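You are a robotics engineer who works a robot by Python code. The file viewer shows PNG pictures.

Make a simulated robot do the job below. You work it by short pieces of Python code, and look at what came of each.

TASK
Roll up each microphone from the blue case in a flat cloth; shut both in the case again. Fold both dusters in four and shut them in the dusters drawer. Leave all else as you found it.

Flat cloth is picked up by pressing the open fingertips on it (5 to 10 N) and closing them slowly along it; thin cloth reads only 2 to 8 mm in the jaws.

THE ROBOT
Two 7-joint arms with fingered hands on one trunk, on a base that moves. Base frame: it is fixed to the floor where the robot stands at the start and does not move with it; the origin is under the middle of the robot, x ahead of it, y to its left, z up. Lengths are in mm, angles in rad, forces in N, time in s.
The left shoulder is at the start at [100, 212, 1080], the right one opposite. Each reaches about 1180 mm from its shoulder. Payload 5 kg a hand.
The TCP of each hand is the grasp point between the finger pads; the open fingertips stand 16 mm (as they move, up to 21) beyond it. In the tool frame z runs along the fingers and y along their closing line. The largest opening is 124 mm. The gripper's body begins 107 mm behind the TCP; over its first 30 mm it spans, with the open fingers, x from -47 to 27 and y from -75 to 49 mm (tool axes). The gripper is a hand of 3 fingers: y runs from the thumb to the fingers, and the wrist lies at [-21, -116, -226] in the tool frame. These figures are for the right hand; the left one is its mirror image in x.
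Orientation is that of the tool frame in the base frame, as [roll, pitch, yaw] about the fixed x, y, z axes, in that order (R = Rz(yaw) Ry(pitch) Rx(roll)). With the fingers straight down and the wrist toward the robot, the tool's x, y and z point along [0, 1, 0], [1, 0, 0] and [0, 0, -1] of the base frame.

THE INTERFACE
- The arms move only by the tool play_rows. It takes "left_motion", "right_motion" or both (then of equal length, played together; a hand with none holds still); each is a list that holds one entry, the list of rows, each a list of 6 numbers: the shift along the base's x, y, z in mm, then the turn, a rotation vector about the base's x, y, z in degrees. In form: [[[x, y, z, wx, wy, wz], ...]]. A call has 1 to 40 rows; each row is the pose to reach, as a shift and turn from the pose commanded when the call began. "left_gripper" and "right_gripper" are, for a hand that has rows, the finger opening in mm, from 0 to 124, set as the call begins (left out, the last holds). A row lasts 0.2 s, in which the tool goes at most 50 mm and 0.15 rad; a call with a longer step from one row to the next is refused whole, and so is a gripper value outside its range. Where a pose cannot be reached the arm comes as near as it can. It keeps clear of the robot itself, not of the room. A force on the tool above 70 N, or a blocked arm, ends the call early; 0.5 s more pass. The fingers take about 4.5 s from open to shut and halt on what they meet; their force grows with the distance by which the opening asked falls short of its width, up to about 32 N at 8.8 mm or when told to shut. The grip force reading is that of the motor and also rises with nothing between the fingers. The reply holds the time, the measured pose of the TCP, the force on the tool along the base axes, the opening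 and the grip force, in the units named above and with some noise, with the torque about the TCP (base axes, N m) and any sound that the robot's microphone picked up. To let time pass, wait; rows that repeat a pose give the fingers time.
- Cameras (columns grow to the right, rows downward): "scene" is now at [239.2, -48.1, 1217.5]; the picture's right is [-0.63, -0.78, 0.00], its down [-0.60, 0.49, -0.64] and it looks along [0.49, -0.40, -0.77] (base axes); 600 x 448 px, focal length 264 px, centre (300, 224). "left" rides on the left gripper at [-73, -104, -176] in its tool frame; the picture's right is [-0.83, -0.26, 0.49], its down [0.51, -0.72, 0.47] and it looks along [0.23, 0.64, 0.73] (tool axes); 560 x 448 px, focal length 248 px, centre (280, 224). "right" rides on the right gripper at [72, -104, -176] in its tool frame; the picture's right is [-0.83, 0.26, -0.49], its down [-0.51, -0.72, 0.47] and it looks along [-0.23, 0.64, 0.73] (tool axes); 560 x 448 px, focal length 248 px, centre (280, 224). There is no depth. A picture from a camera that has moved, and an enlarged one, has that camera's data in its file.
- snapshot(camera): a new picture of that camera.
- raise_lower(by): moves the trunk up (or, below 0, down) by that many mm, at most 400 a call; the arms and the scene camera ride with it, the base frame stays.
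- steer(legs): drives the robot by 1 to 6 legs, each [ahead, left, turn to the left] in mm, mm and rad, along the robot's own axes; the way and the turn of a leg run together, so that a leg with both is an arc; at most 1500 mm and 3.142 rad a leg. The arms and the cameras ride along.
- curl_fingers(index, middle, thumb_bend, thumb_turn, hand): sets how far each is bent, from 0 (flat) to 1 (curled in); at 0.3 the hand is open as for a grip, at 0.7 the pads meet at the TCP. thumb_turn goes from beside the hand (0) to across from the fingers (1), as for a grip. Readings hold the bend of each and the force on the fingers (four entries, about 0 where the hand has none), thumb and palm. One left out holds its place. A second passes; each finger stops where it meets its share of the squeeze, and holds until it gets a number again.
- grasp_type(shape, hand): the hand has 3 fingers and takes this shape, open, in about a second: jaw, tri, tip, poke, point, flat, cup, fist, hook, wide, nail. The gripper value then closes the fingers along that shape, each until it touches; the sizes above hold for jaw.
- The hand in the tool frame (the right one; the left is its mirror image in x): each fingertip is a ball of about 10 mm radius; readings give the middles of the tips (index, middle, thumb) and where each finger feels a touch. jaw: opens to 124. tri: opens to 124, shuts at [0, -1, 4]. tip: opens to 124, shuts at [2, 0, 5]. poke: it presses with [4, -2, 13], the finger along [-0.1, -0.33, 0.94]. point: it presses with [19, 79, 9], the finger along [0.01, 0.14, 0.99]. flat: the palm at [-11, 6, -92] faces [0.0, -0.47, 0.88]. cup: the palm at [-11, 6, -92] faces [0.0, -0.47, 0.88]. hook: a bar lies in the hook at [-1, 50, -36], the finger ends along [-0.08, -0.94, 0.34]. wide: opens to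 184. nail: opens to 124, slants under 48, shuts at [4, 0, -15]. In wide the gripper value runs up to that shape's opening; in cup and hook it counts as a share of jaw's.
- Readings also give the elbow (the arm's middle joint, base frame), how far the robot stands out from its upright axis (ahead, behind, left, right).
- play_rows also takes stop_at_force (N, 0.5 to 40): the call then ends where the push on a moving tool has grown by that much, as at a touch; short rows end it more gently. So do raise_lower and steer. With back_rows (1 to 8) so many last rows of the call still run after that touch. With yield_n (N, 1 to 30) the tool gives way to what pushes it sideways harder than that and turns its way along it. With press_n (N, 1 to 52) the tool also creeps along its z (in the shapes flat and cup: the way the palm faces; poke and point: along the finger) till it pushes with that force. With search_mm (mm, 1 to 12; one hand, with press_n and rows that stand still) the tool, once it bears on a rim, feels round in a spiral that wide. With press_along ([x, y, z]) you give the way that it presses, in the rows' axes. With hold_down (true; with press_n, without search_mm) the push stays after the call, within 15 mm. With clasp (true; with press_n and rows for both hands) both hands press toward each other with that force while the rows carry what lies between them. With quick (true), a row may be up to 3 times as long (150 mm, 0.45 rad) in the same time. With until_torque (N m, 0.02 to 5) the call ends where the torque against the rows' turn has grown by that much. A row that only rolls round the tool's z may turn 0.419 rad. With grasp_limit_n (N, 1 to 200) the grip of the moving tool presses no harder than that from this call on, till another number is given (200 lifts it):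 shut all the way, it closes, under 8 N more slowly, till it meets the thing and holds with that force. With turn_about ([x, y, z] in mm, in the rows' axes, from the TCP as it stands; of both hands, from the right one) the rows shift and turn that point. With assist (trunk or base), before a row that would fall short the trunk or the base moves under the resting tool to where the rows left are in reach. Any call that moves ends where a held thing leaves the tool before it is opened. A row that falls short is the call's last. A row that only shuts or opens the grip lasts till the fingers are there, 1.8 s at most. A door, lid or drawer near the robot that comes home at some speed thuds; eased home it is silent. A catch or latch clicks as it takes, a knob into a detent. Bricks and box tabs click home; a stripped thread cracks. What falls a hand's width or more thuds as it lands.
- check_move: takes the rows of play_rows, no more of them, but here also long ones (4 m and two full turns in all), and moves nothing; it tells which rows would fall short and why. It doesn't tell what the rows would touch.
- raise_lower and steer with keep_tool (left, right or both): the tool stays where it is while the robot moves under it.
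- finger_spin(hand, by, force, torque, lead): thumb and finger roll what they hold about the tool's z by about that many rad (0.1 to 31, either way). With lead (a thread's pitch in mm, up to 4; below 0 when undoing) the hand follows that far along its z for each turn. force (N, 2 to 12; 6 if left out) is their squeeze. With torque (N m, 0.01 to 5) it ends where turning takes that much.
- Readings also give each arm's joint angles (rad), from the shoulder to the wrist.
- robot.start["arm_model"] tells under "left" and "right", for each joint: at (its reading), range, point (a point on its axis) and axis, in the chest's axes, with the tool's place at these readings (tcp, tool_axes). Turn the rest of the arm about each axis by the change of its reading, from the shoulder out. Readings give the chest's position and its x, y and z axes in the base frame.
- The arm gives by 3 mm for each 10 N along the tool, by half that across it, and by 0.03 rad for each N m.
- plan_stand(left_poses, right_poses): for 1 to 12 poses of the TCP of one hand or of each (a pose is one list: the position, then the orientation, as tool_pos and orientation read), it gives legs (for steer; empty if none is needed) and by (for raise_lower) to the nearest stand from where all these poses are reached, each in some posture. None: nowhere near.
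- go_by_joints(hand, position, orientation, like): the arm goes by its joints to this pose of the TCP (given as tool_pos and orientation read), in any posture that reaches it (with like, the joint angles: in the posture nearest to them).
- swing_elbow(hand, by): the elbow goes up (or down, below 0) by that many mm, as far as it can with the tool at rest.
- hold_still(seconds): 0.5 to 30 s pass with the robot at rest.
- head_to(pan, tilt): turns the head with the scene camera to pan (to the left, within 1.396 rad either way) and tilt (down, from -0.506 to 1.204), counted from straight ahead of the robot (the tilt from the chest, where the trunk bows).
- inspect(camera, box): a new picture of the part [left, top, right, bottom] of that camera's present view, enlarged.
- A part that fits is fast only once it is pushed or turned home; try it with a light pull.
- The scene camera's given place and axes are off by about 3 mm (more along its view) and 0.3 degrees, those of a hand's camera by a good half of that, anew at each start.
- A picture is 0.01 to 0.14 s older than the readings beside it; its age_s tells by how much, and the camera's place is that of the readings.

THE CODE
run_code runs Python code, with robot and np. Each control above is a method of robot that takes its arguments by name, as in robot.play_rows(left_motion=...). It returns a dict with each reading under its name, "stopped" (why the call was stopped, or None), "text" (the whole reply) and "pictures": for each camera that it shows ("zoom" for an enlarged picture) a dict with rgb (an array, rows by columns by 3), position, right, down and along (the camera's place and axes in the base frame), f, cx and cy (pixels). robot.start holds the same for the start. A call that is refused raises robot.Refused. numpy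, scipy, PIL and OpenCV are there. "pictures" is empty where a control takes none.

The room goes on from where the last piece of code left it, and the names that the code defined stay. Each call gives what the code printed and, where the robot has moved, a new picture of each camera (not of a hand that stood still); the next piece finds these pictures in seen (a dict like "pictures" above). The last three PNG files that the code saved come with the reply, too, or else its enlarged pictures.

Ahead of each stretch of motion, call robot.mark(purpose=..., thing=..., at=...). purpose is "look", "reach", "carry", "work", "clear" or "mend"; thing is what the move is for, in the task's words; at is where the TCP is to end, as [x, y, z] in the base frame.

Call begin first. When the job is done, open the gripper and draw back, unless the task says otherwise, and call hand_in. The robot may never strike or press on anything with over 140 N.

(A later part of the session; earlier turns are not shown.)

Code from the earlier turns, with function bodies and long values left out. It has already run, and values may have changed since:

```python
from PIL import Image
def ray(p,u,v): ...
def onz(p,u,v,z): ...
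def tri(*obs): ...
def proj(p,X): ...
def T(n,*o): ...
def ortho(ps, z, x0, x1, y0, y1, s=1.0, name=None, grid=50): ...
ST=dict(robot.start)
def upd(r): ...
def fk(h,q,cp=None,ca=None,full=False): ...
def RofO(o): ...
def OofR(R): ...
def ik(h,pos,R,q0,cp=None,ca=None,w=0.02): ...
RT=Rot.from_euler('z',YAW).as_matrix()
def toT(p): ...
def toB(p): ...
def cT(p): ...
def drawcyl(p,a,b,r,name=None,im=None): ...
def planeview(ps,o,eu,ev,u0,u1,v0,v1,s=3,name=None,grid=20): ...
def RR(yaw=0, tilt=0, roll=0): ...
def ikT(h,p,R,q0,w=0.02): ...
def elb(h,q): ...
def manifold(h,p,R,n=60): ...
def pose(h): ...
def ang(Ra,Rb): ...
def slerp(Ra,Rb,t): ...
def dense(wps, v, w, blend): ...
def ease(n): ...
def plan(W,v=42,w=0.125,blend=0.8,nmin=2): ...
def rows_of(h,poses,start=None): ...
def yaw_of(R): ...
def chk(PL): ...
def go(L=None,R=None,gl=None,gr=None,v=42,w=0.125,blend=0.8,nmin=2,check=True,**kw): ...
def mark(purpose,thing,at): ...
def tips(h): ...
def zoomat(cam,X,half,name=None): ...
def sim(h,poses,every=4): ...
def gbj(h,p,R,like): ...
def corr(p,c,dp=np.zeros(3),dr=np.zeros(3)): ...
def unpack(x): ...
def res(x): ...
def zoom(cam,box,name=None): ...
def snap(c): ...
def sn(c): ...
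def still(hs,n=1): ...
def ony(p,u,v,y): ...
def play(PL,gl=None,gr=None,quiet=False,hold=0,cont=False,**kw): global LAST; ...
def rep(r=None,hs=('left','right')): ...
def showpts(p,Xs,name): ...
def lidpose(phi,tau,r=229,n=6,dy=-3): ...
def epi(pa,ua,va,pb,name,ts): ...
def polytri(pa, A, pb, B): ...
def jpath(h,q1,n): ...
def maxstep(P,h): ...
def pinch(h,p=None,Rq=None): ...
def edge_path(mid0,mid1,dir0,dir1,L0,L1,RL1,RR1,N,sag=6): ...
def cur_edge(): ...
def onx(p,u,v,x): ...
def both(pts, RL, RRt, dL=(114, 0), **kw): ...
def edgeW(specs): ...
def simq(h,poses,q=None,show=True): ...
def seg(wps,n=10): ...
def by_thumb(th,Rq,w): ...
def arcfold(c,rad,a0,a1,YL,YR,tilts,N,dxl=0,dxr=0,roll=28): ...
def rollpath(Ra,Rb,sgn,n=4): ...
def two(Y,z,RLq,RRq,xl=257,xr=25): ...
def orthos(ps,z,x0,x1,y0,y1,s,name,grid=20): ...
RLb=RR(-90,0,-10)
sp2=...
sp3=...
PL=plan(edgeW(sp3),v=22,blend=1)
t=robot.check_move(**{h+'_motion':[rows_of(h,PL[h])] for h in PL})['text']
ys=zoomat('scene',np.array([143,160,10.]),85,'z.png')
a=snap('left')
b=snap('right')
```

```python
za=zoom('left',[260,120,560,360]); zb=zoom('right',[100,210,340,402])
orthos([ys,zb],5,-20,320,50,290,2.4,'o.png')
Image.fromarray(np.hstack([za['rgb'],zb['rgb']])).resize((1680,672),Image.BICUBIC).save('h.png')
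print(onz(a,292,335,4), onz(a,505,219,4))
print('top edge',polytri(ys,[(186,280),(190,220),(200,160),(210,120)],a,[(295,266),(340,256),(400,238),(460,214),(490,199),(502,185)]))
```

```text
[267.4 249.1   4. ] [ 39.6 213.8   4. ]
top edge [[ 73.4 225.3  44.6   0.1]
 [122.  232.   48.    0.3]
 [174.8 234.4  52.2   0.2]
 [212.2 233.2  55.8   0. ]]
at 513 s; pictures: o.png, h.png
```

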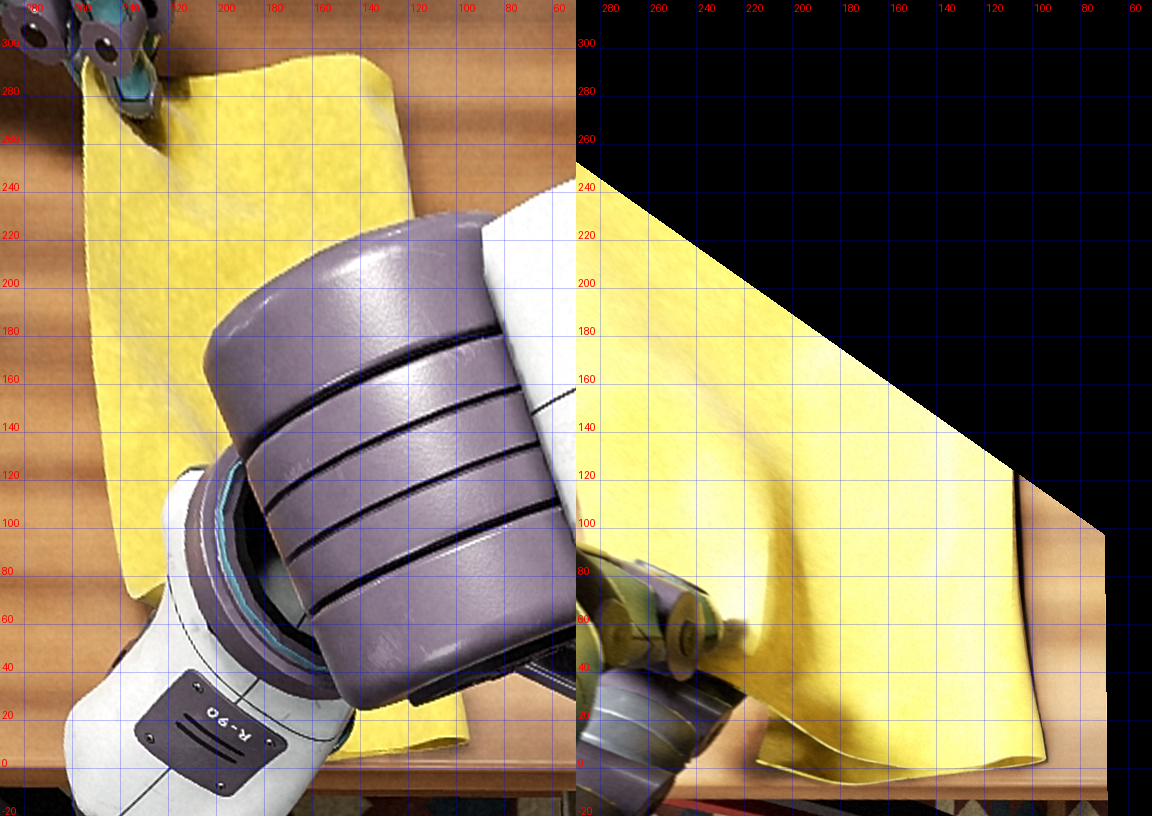

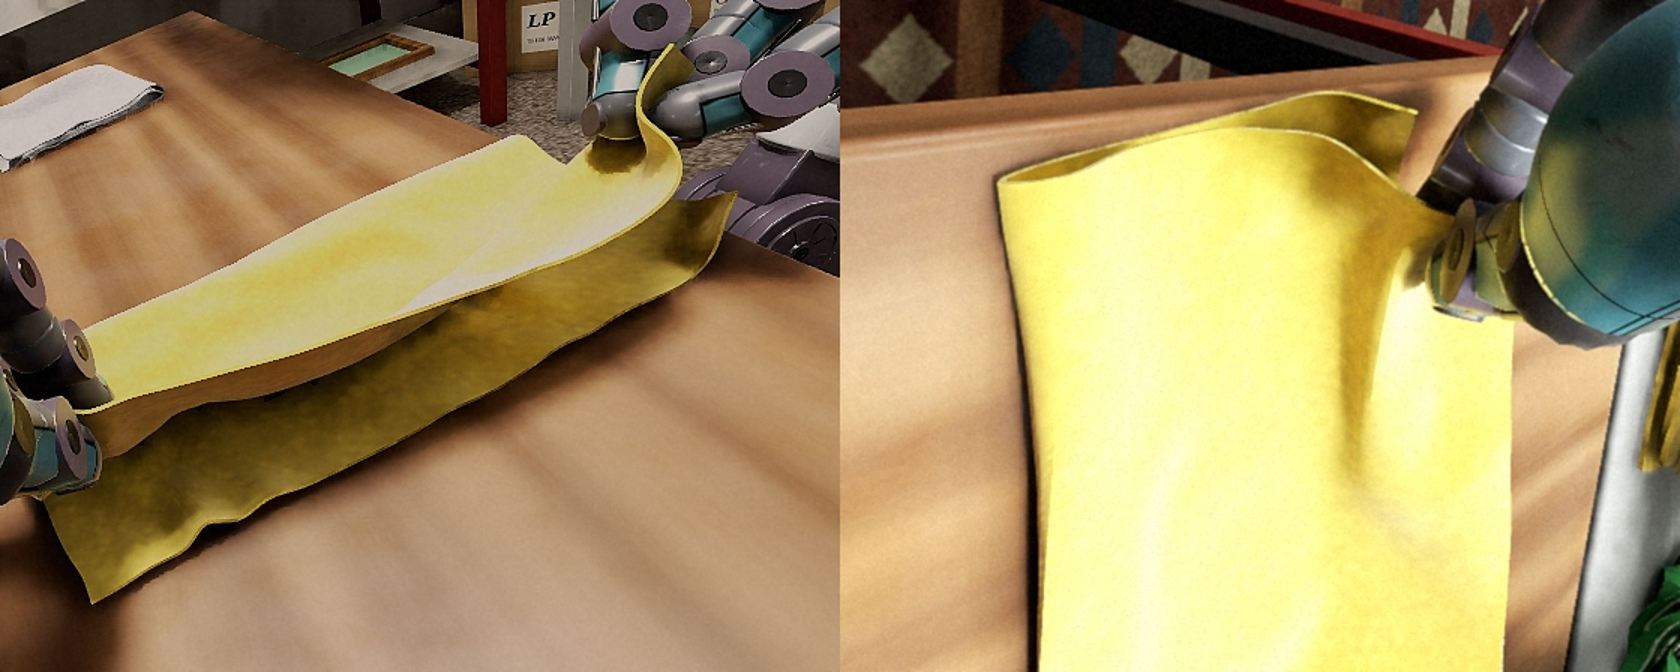

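```python
pL,RL_=pose('left'); pR,RR_=pose('right')
mark('work','yellow duster',[254,228,28])
go(L=[([254.5,228,28.5],RL_)],R=[([16,186,29],RR_)],v=10,nmin=3)
mark('clear','yellow duster',[258,275,70])
prof=[(2,.3),(5,.7),(8,1),(11,1),(16,1),(24,1),(33,2),(41,10),(45,26),(46,42)]
PL={'left':[(np.array([254.5,228,28.5])+np.array([0.05*d,d,dz]),RL_) for d,dz in prof],
    'right':[(np.array([16,186,29.])+np.array([-0.67*d,0.74*d,dz]),RR_) for d,dz in prof]}
simq('right',PL['right'])
play(PL,25,25,cont=True)
ys=zoomat('scene',np.array([143,170,10.]),85,'z.png')
za=zoomat('left',np.array([150,180,5.]),170); zb=zoomat('right',np.array([100,170,5.]),150)
Image.fromarray(np.hstack([za['rgb'],zb['rgb']])).resize((1680,672),Image.BICUBIC).save('h.png')
```

```text
L p [254.2 228.4  28.1] z^ [-0.25, -0.33, -0.91] yaw -90 F [-0.   0.4  0.4] w 0.0 g 20.1 elb [-102.  493.  227.] q [1.22, 0.67, -0.8, 1.15, 1.98, -1.53, -1.31]
R p [ 16.5 186.3  29.9] z^ [0.65, 0.24, -0.72] yaw 132 F [-0.1 -0.3 -0.3] w 0.0 g 19.7 elb [  42. -353.  357.] q [1.74, 0.38, -1.91, 2.15, 0.7, -0.79, -0.57]
right [-15. 220.  71.] [1.76, 0.3, -1.85, 2.2, 0.72, -0.9, -0.49] [  55. -315.  365.] margin 0.32 err 0.000
L p [257.1 274.   71.1] z^ [-0.25, -0.33, -0.91] yaw -90 F [-0.3  0.4  0.7] w 27.5 g 0.1 elb [-104.  515.  250.] q [1.26, 0.73, -0.78, 1.15, 2.02, -1.6, -1.3]
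R p [-15.5 219.7  70.5] z^ [0.65, 0.24, -0.72] yaw 132 F [ 0.  -0.1 -0.4] w 25.0 g 0.0 elb [  54. -315.  362.] q [1.75, 0.3, -1.85, 2.2, 0.72, -0.91, -0.5]
at 517 s; pictures: scene, right, left, z.png, h.png
```

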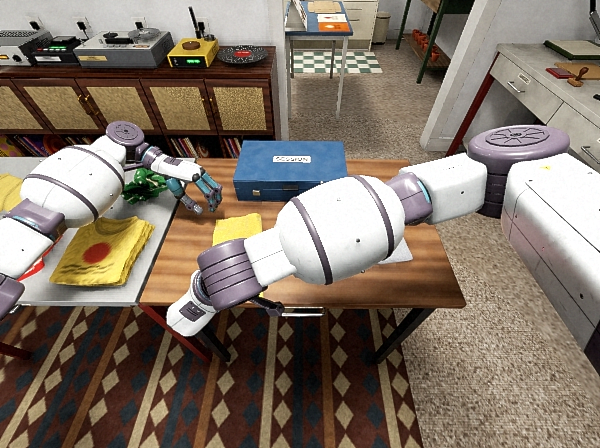

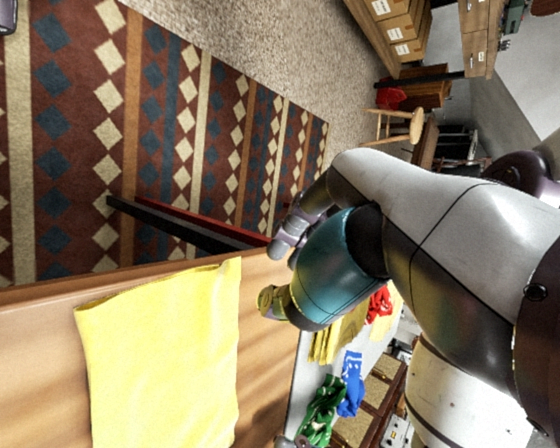

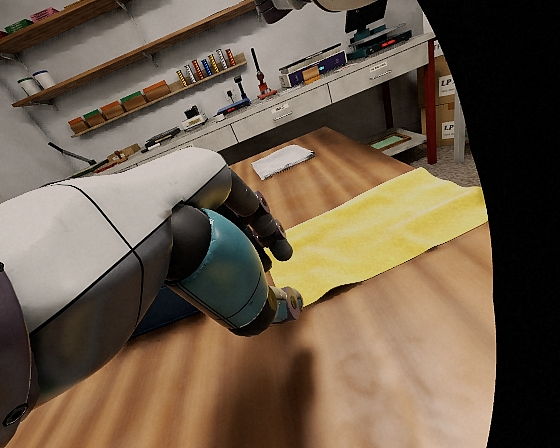

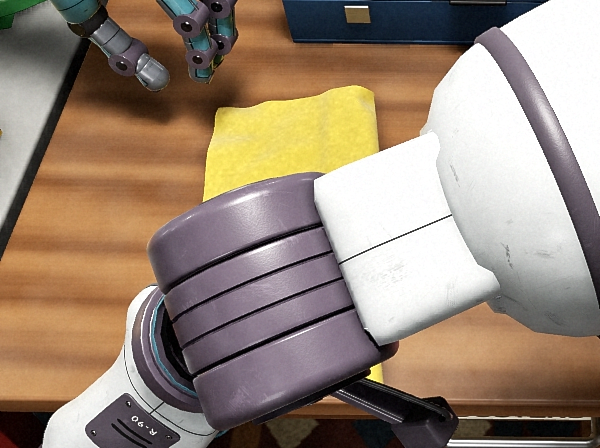

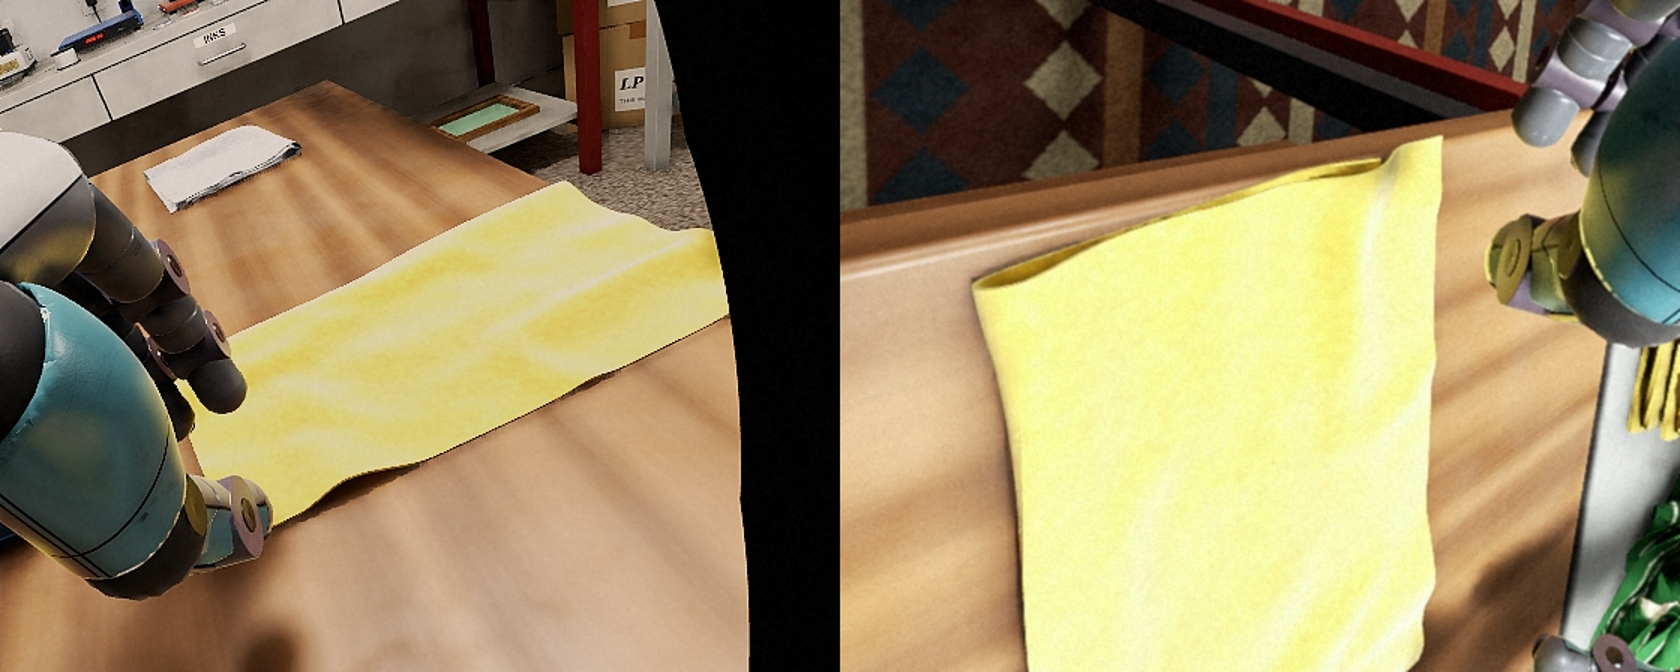

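```python
print(ST['stands out'],ST['robot x, y, heading'],ST['trunk travel left (down, up)'])
orthos([ys,zb,za],5,-20,320,50,290,2.2,'o.png')
```

```text
[850.0, 260.0, 600.0, 400.0] [73.9, -321.5, -0.099] [-470.0, 93.0]
at 517 s; pictures: o.png
```

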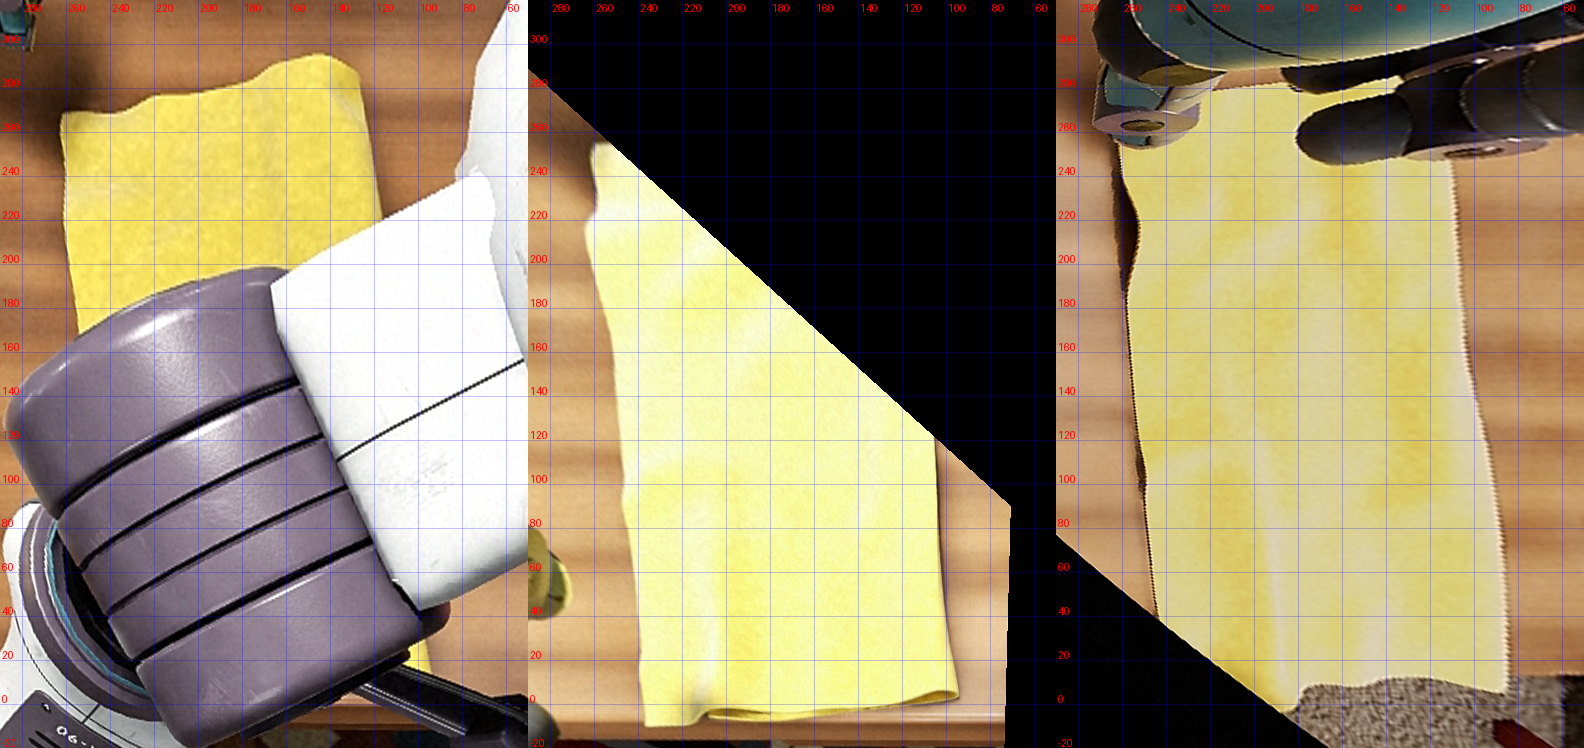

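```python
cp_save=list(ST['chest position'])
hd=ST['robot x, y, heading'][2]; back=-170*np.array([np.cos(hd),np.sin(hd),0])
ST['chest position']=list(np.array(cp_save)+back)
try:
    pL,RL_=pose('left'); pR,RR_=pose('right'); pL=pL+RT.T@back; pR=pR+RT.T@back
    RLg=RR(0,62,-28); RRg=RR(0,62,28)
    qL=simq('left',seg([(pL,RL_),([135,175,70],RR(-20,0,0)),([135,175,22],RR(7,0,0)),([97,150,22],RR(0,0,0))]))
    qL=simq('left',seg([([97,150,22],RR(0,0,0)),([60,160,90],RR(0,15,-10)),([-70,175,50],RR(0,50,-25)),([-10,175,-5],RLg),([-16,175,13],RLg)]),qL)
    qL=simq('left',seg([([-16,175,13],RLg),([100,175,120],RR(0,20,-28)),([215,175,30],RR(0,-20,-28))]),qL)
    qR=simq('right',seg([(pR,RR_),([-110,110,50],RR(50,20,0)),([-70,92,10],RRg),([-10,92,-5],RRg),([-16,92,13],RRg)]))
    qR=simq('right',seg([([-16,92,13],RRg),([100,92,120],RR(0,20,28)),([215,92,30],RR(0,-20,28))]),qR)
finally:
    ST['chest position']=cp_save
```

```text
left [ 97. 150.  22.] [1.08, 0.68, -0.91, 1.88, 0.44, -1.35, 0.91] [-313.  497.  187.] margin 0.54 err 0.000
left [-16. 175.  13.] [0.1, 0.25, -0.01, 1.92, -0.79, 0.35, 1.29] [-679.  331.   24.] margin 0.27 err 0.000
left [215. 175.  30.] [1.41, 0.66, -1.09, 1.28, 1.32, -1.05, 0.69] [-230.  486.  277.] margin 0.44 err 0.000
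right [-16.  92.  13.] [0.15, -0.08, -0.31, 1.86, -0.81, 0.18, 0.9] [-661. -161.    8.] margin 0.27 err 0.000
right [215.  92.  30.] [1.17, 0.08, -0.53, 1.22, 0.61, -1.38, 0.74] [-217. -225.  152.] margin 0.42 err 0.000
at 517 s; pictures: none, as the robot has not moved
```

```python
mark('reach','yellow duster',[87,274,71])
r=upd(robot.steer(legs=[[-170,0,0]])); rep(r); print(ST['robot x, y, heading'],ST['chest position'])
s=snap('scene'); print(s['position'])
```

```text
L p [ 88.  273.   70.4] z^ [-0.25, -0.33, -0.91] yaw -90 F [-0.3  0.2  0.1] w 27.5 g 0.0 elb [-274.  514.  250.] q [1.26, 0.72, -0.78, 1.15, 2.02, -1.6, -1.3]
R p [-184.2  218.6   70. ] z^ [0.65, 0.24, -0.72] yaw 132 F [-0.2 -0.6 -0.1] w 25.0 g 0.1 elb [-115. -316.  362.] q [1.75, 0.3, -1.85, 2.2, 0.71, -0.91, -0.5]
[-98.2, -308.4, -0.098] [-52.0, -310.6, 1287.0]
[-431.2    2.5  626.4]
at 519 s; pictures: scene, right, left
```

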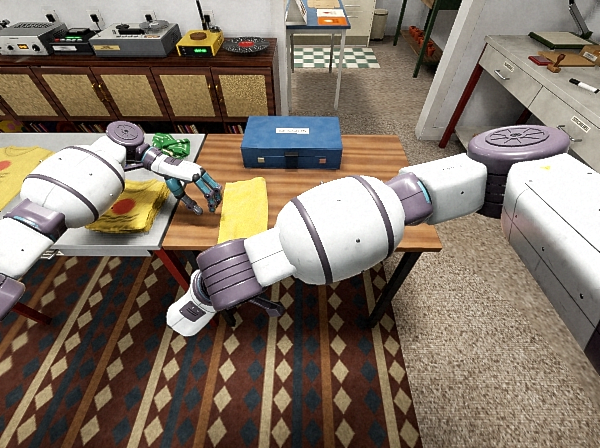

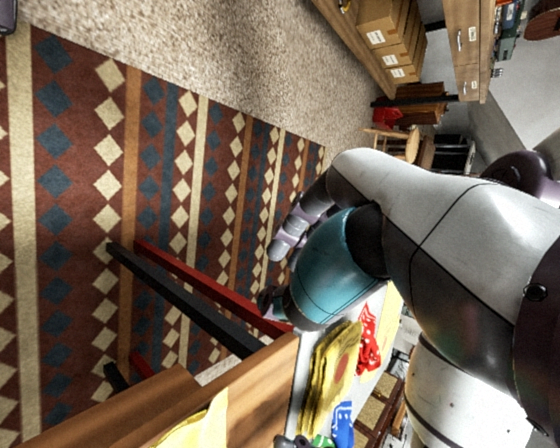

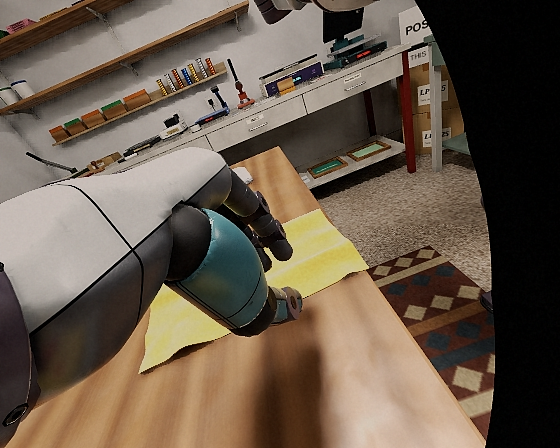

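```python
WL=[([108,205,80],RR(-35,6,-5)),([119,168,42],RR(6.5,0,0))]
WR=[([-150,110,55],RR(55,20,-5)),([-125,45,15],RRg)]
PL=plan({'left':WL,'right':WR},w=0.135,blend=2)
simq('left',PL['left']); simq('right',PL['right']); print(len(PL['left']))
t=robot.check_move(**{h+'_motion':[rows_of(h,PL[h])] for h in PL})['text']; print(t[:60]); assert t.startswith('every')
mark('reach','yellow duster',[119,168,22])
play(PL,gl=100,gr=60)
ys=zoomat('scene',np.array([120,150,0.]),75,'z.png')
zl=zoomat('left',np.array([110,165,5.]),160,'h.png')
orthos([ys,zl],5,-40,320,40,290,2.2,'o.png'); print(np.round(tips('left'),1))
```

```text
left [119. 168.  42.] [1.1, 0.66, -0.86, 1.85, 0.42, -1.42, 0.96] [-302.  489.  188.] margin 0.43 err 0.000
right [-125.   45.   15.] [-0.11, -0.05, -0.26, 2.05, -0.86, 0.29, 0.93] [-776. -177.   46.] margin 0.19 err 0.000
22
every row is in reach
left fingertips at the last pose, as n
L p [118.6 168.4  42.8] z^ [0.0, -0.0, -1.0] yaw 7 F [-0.1  0.3  0.3] w 99.5 g 0.1 elb [-297.  497.  201.] q [1.14, 0.69, -0.91, 1.86, 0.44, -1.41, 1.0]
R p [-125.4   45.2   16. ] z^ [0.78, 0.47, -0.41] yaw 0 F [-0.3 -0.4 -0.7] w 56.8 g 0.1 elb [-649. -401.   44.] q [0.16, 0.46, -0.73, 2.05, -1.89, -0.48, 2.23]
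[[178.9 167.5  37.8]
 [176.8 190.9  38.2]
 [ 57.8 160.7  39. ]]
at 524 s; pictures: scene, right, left, z.png, h.png, o.png
```

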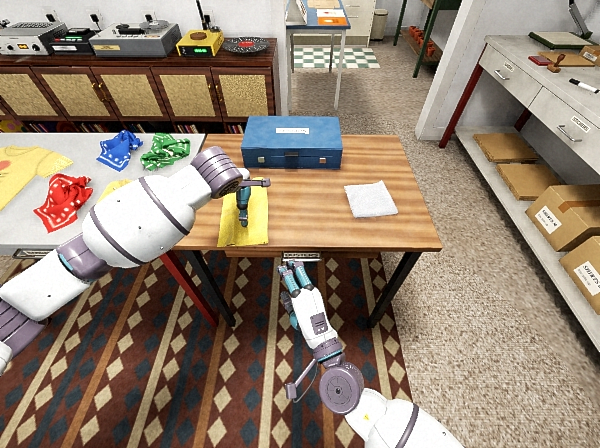

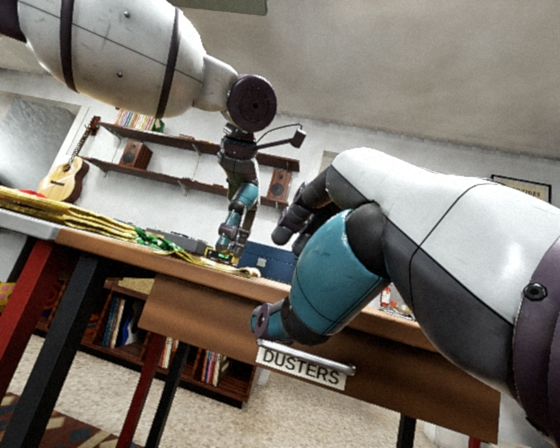

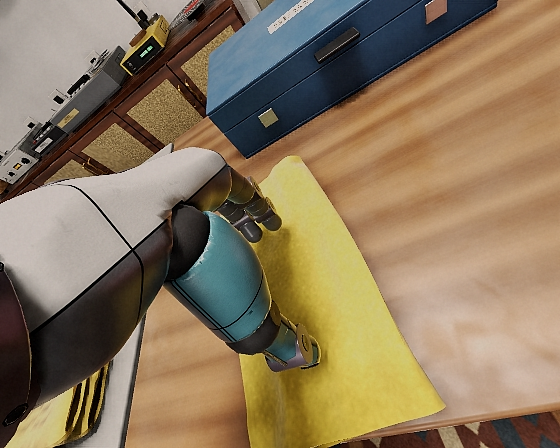

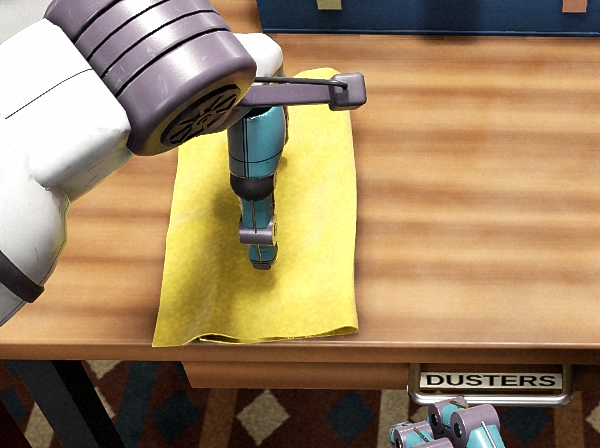

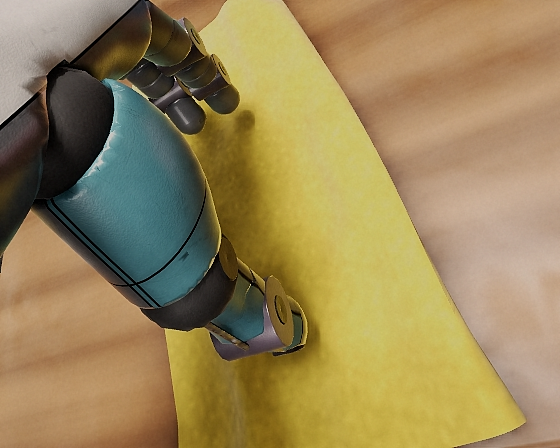

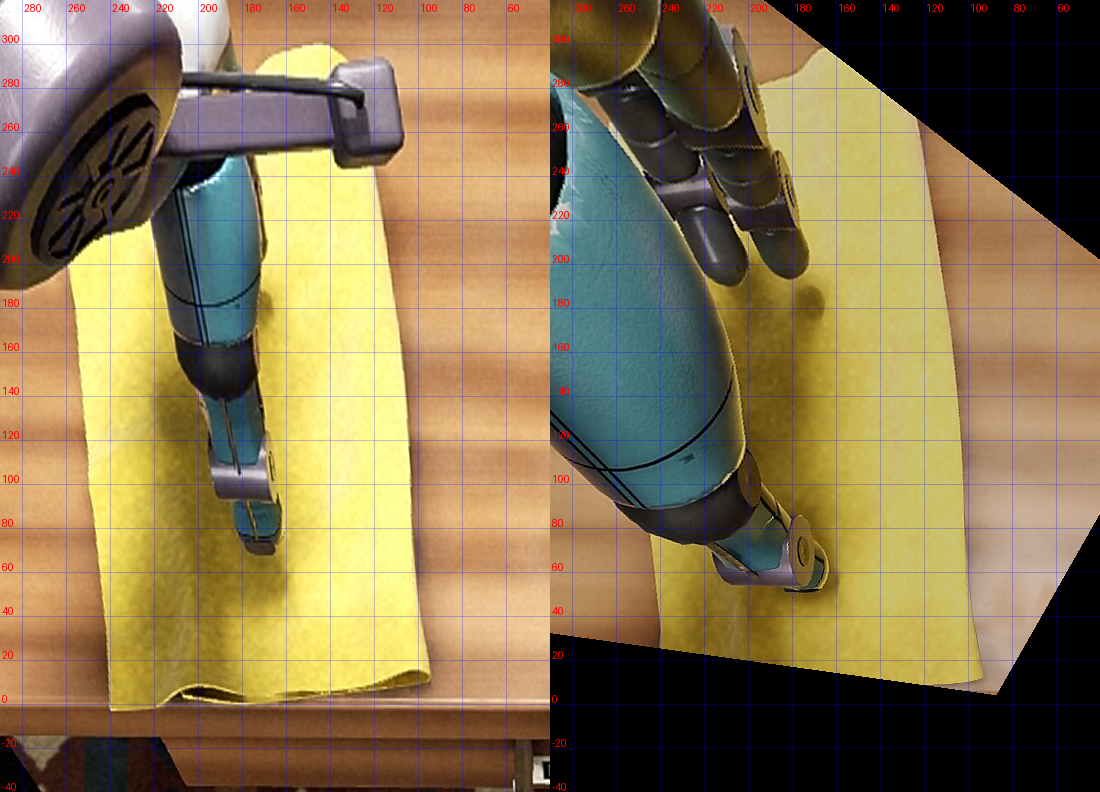

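```python
R1=RR(6.5,0,0)
go(L=[([119,168,23],R1)],v=12)
play(still(['left'],3),press_n=3.5)
p,_=pose('left')
mark('work','yellow duster',[83,140,p[2]])
PL=plan({'left':[([83,140,p[2]],RR(1,0,0))]},v=7)
play(PL,press_n=3.5)
ys=zoomat('scene',np.array([100,140,0.]),75,'z.png')
zl=zoomat('left',np.array([60,135,5.]),170,'h.png')
zr=zoomat('right',np.array([-20,130,-10.]),110,'r.png')
orthos([ys,zl],5,-60,300,30,270,2.2,'o.png')
```

```text
L p [118.9 167.3  22.6] z^ [-0.0, -0.0, -1.0] yaw 6 F [0.1 0.1 0.3] w 99.5 g 0.0 elb [-302.  495.  195.] q [1.12, 0.68, -0.92, 1.83, 0.42, -1.37, 0.99]
L p [119.3 167.4  18.8] z^ [-0.0, -0.0, -1.0] yaw 6 F [-0.1  0.1  0.5] w 99.5 g 0.1 elb [-303.  494.  193.] q [1.12, 0.68, -0.92, 1.83, 0.42, -1.37, 0.99]
L p [ 83.1 140.8  18.5] z^ [0.01, 0.01, -1.0] yaw 1 F [0.6 1.1 3.9] w 99.7 g 0.0 elb [-314.  497.  187.] q [1.09, 0.69, -0.94, 1.92, 0.4, -1.38, 0.97]
at 529 s; pictures: scene, left, h.png, r.png, o.png
```

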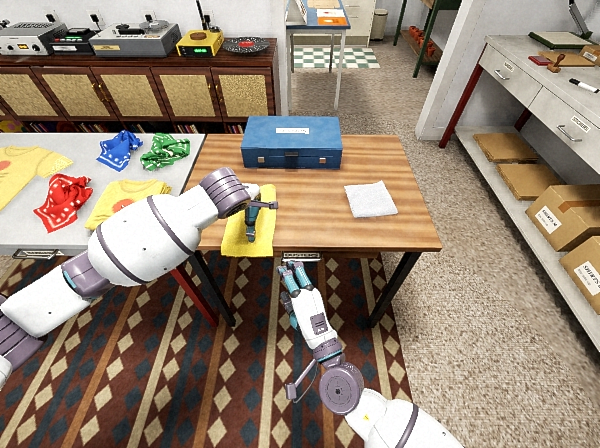

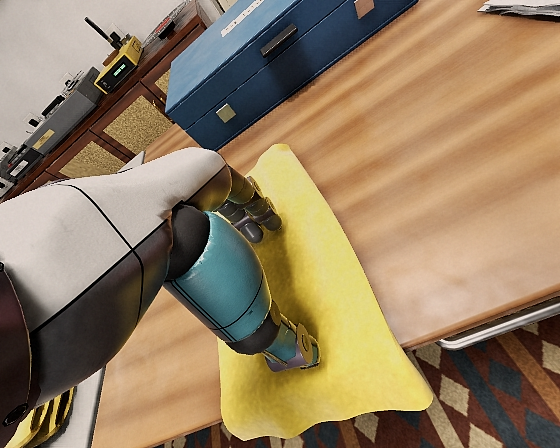

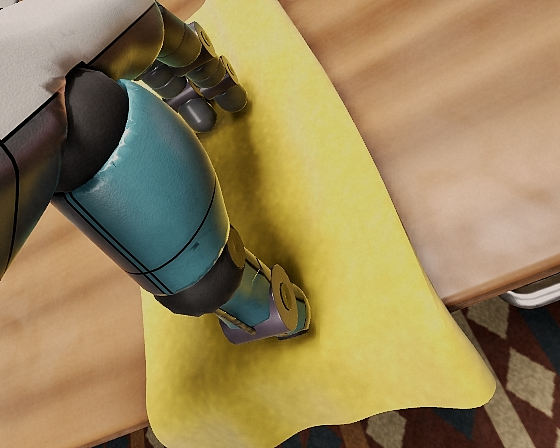

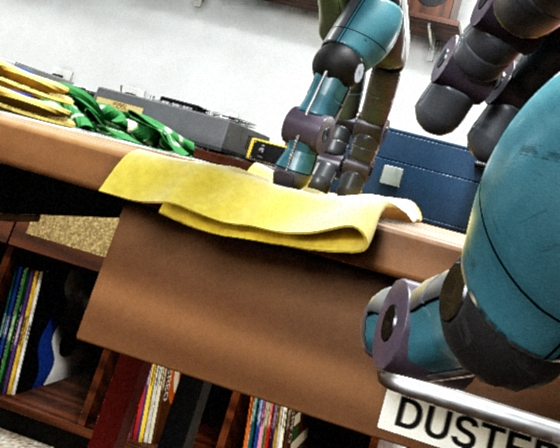

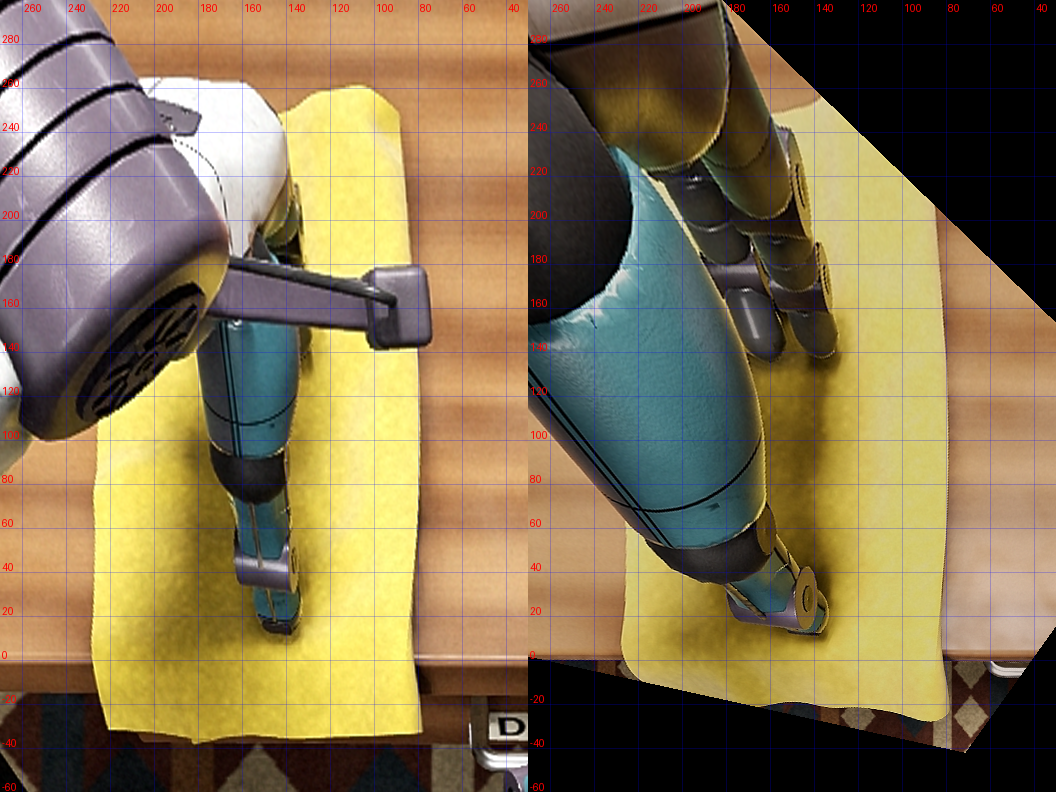

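```python
zs=zoom('scene',[212,232,284,272],'z.png')
def sp_(X): return proj(zs,np.array(X,float))
print(sp_([-31,220,5]),sp_([-33,79,5]),sp_([-37,182,5]))
print('top-left',tri((zs,*sp_([-31,220,5])),(zr,99,192)))
print('fold',tri((zs,*sp_([-33,79,5])),(zr,370,240)))
print('top edge',polytri(zs,[sp_([-32,200,5]),sp_([-37,180,5]),sp_([-35,140,5]),sp_([-34,100,5])],zr,[(99,192),(160,204),(190,208),(235,226),(300,232),(350,228)]))
for X in (-10,-15,-20,-25): print(onx(zr,159,212,X),onx(zr,230,238,X),onx(zr,345,252,X))
print(zr['position'])
```

```text
[ 83.2 249.3] [505.5 255.7] [194.2 265. ]
top-left (array([-16.8, 229.7, -18.5]), array([1.9, 1.9]))
fold (array([-26.7,  80.6,  -4.9]), array([0.5, 0.5]))
top edge [[-17.8 206.9 -16.9   0.1]
 [-24.5 185.5 -14.6   0.1]
 [-22.2 144.4 -15.    0. ]
 [-27.5 101.5  -5.    0. ]]
[-10.  199.4 -20.9] [-10.  156.8 -23.8] [-10.   95.1 -14.9]
[-15.  196.7 -20.4] [-15.  154.8 -23.2] [-15.   94.  -14.4]
[-20.  194.1 -19.9] [-20.  152.8 -22.7] [-20.  93. -14.]
[-25.  191.5 -19.4] [-25.  150.8 -22.1] [-25.   91.9 -13.6]
[-343.    23.9   12.3]
at 529 s; pictures: z.png
```

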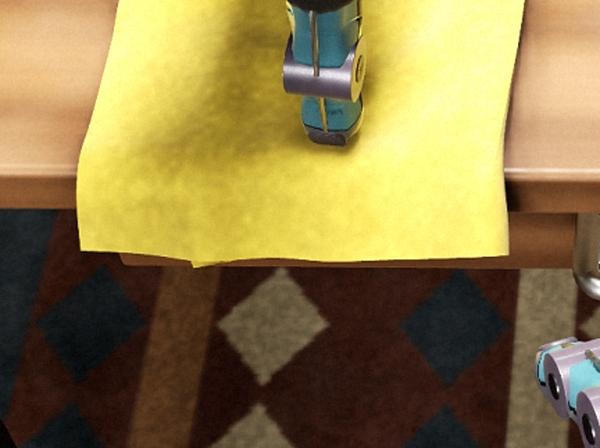

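```python
Rn=RR(3.3,0.8,0)
mark('mend','yellow duster',[81,223,17])
go(L=[([83,150,36],RR(1,0,0)),([81,215,36],Rn),([81,223,21],Rn)],v=24,blend=0.4)
play(still(['left'],4),press_n=2.5)
print(np.round(tips('left'),1))
p,_=pose('left')
play(plan({'left':[([80.5,204,p[2]],RR(8.1,0.8,0))]},v=3.5),press_n=2.5)
ys=zoomat('scene',np.array([100,150,0.]),75,'z.png')
zl=zoomat('left',np.array([60,150,5.]),170,'h.png')
zr=zoomat('right',np.array([-20,150,-10.]),110,'r.png')
```

```text
L p [ 79.8 222.5  19.3] z^ [0.01, -0.0, -1.0] yaw 3 F [-0.2  0.4  0.3] w 99.8 g 0.0 elb [-353.  549.  211.] q [1.03, 0.83, -0.87, 1.93, 0.48, -1.28, 0.95]
L p [ 80.7 222.3  17.3] z^ [0.01, -0.0, -1.0] yaw 3 F [-0.4  0.5  2.9] w 99.5 g 0.2 elb [-354.  548.  210.] q [1.03, 0.82, -0.88, 1.93, 0.47, -1.28, 0.95]
[[140.8 217.7  12.8]
 [139.1 241.3  13.7]
 [ 19.5 218.5  13. ]]
L p [ 80.  203.6  17. ] z^ [0.01, -0.0, -1.0] yaw 8 F [-0.3  0.5  2.4] w 98.7 g 0.1 elb [-344.  529.  195.] q [1.03, 0.77, -0.88, 1.94, 0.4, -1.37, 1.03]
at 534 s; pictures: scene, left, z.png, h.png, r.png
```

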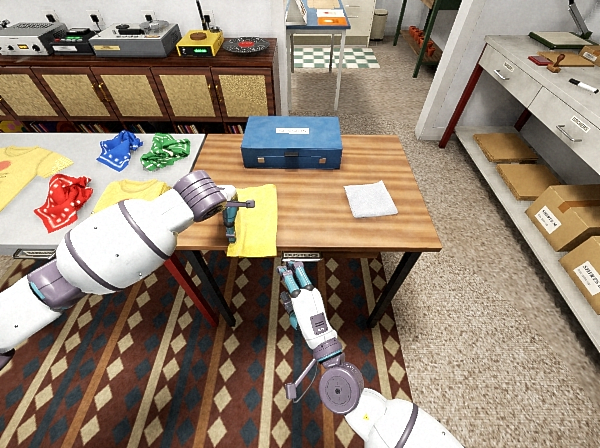

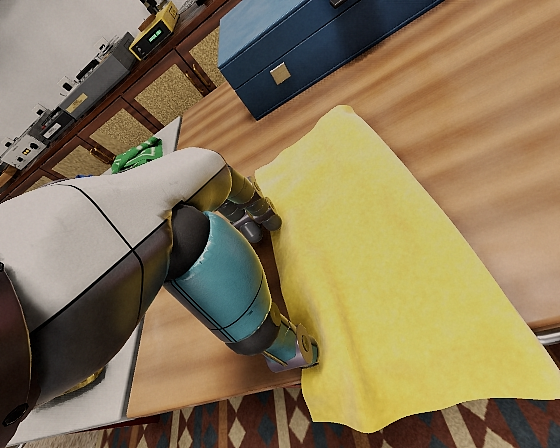

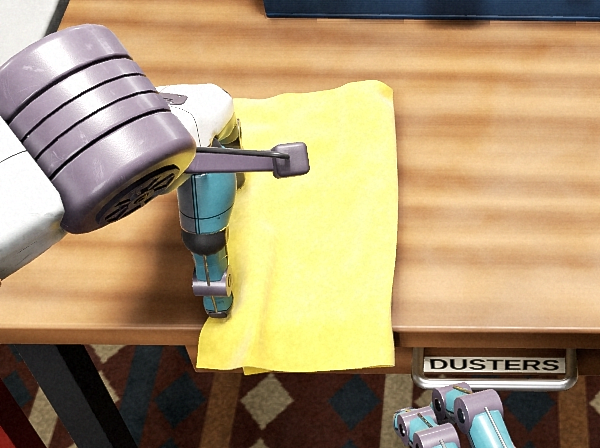

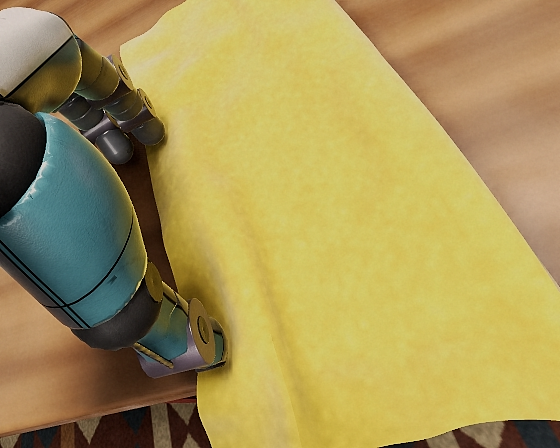

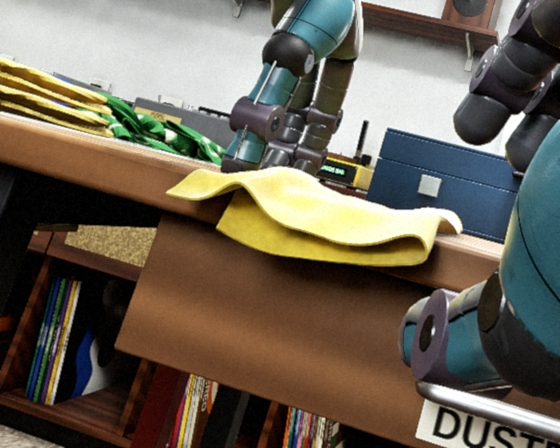

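```python
WL=[([70,208,70],RR(6,6,-3)),([-30,205,85],RR(2,32,-15)),([-70,195,25],RLg)]
WR=[([-115,75,15],RRg)]
PL=plan({'left':WL,'right':WR},w=0.135,blend=1.2)
simq('left',PL['left']); simq('right',PL['right']); print(len(PL['left']))
print(min((p+Rq@np.array([0,-50,3]))[2] for p,Rq in PL['left'] if (p+Rq@np.array([0,-50,3]))[0]>-45))
t=robot.check_move(**{h+'_motion':[rows_of(h,PL[h])] for h in PL})['text']; print(t[:60]); assert t.startswith('every')
mark('mend','yellow duster',[-70,195,25])
play(PL,gl=56,gr=50)
zs=zoom('scene',[212,226,292,272],'z.png')
zl=zoomat('left',np.array([-20,160,-10.]),100); zr=zoomat('right',np.array([-20,160,-10.]),100)
Image.fromarray(np.hstack([zl['rgb'],zr['rgb']])).save('h.png')
```

```text
left [-70. 195.  25.] [0.21, 0.93, -0.62, 2.01, -1.92, -0.63, 2.76] [-604.  587.  176.] margin 0.21 err 0.001
right [-115.   75.   15.] [0.19, 0.39, -0.74, 2.01, -1.88, -0.46, 2.19] [-642. -369.   31.] margin 0.47 err 0.000
12
22.19761215504989
every row is in reach
left fingertips at the last pose, as n
L p [-69.4 195.3  24.4] z^ [0.78, -0.47, -0.42] yaw 1 F [ 0.1 -0.1  0.3] w 56.5 g 0.1 elb [-631.  566.  156.] q [0.14, 0.86, -0.5, 2.02, -2.01, -0.54, 2.81]
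R p [-114.5   75.2   14.5] z^ [0.78, 0.47, -0.42] yaw 0 F [-0.5 -0.9 -0.6] w 49.7 g 0.0 elb [-643. -367.   30.] q [0.18, 0.39, -0.73, 2.01, -1.88, -0.45, 2.19]
at 537 s; pictures: scene, right, left, z.png, h.png
```

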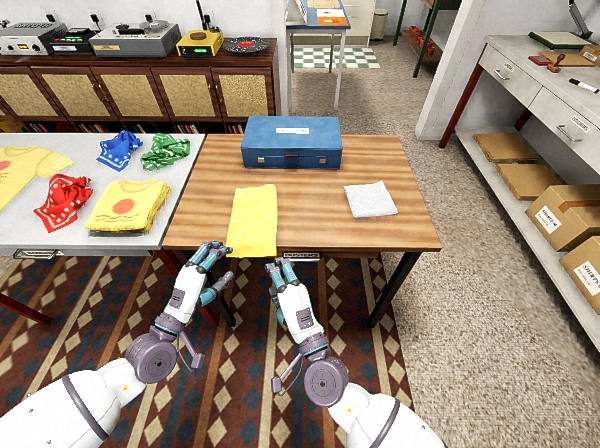

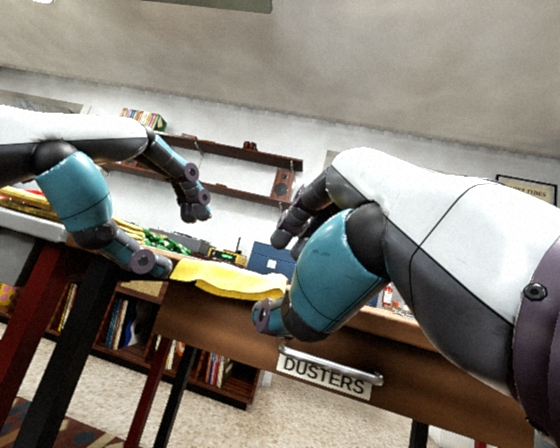

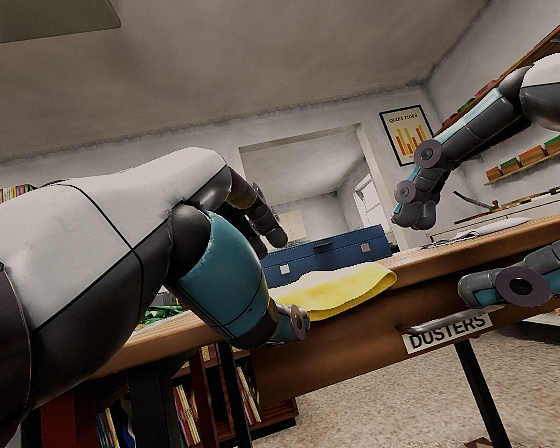

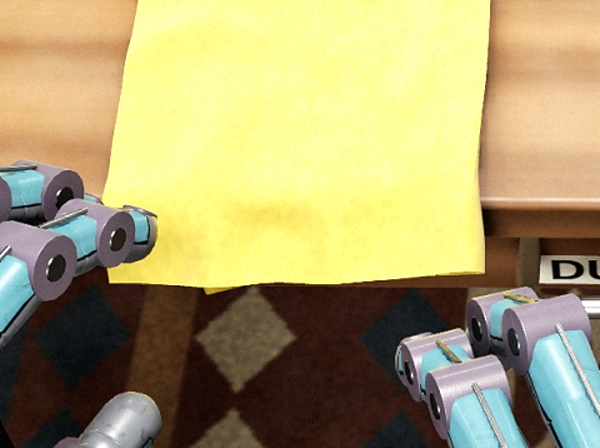

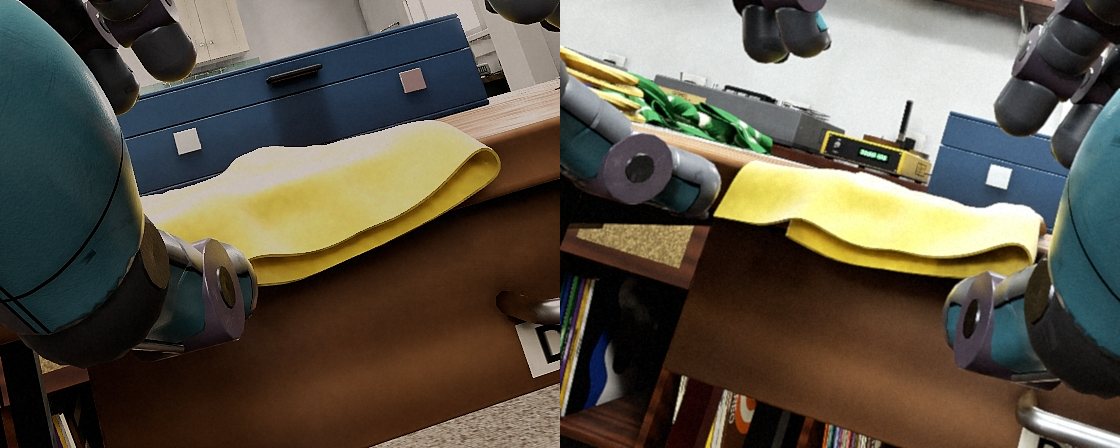

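```python
C_=tri((zs,108,282),(zr,713-560,216)); D_=tri((zs,206,293),(zr,786-560,236)); F_=tri((zs,484,272),(zl,499,165)); print(C_,D_,F_)
zf=zoomat('scene',np.array([110,145,0.]),55); orthos([zf],5,-60,300,30,270,2.2,'o.png')
qL=simq('left',seg([pose('left'),([-5,197,-8],RLg),([-14,197,13],RLg),([20,172,90],RR(-10,25,-28))]))
qR=simq('right',seg([pose('right'),([-70,150,0],RRg),([-5,160,-10],RRg),([-14,160,13],RRg)]))
qL=simq('left',seg([([20,172,90],RR(-10,25,-28)),([100,260,200],RR(-45,10,-25)),([270,270,300],RR(-90,0,-15))]),qL)
qR=simq('right',seg([([-14,160,13],RRg),([10,170,150],RR(30,30,25)),([35,270,300],RR(90,0,20))]),qR)
qL=simq('left',seg([([270,270,300],RR(-90,0,-15)),([270,50,110],RR(-90,0,-15)),([265,200,28],RR(-90,20,-15))]),qL)
qR=simq('right',seg([([35,270,300],RR(90,0,20)),([35,50,110],RR(90,0,20)),([30,200,28],RR(90,-20,20))]),qR)
```

```text
(array([-20. , 216.9, -21.5]), array([1.4, 1.4])) (array([-25.3, 178.4, -20.6]), array([1.5, 1.5])) (array([-20.2,  70.6, -11.6]), array([0.5, 0.5]))
left [ 20. 172.  90.] [0.43, 0.12, 0.18, 2.11, -2.3, 1.18, 2.99] [-528.  280.    3.] margin 0.01 err 0.000
right [-14. 160.  13.] [0.36, 0.16, -0.72, 1.79, -1.84, -0.37, 2.11] [-563. -262.    0.] margin 0.51 err 0.000
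left [270. 270. 300.] [1.95, 0.21, -0.44, 0.16, -2.04, 1.94, 1.67] [-100.  303.  496.] margin 0.02 err 0.108
right [ 35. 270. 300.] [1.93, 0.12, -1.43, 1.24, 2.05, -1.23, -0.4] [ -90. -227.  458.] margin 0.46 err 0.001
left [265. 200.  28.] [1.6, 0.18, -0.12, 0.16, -2.04, 1.71, 1.43] [-120.  298.  336.] margin 0.09 err 0.393
right [ 30. 200.  28.] [1.74, 0.07, -1.68, 1.12, 1.83, -1.23, -0.43] [-104. -204.  359.] margin 0.47 err 0.000
at 537 s; pictures: o.png
```

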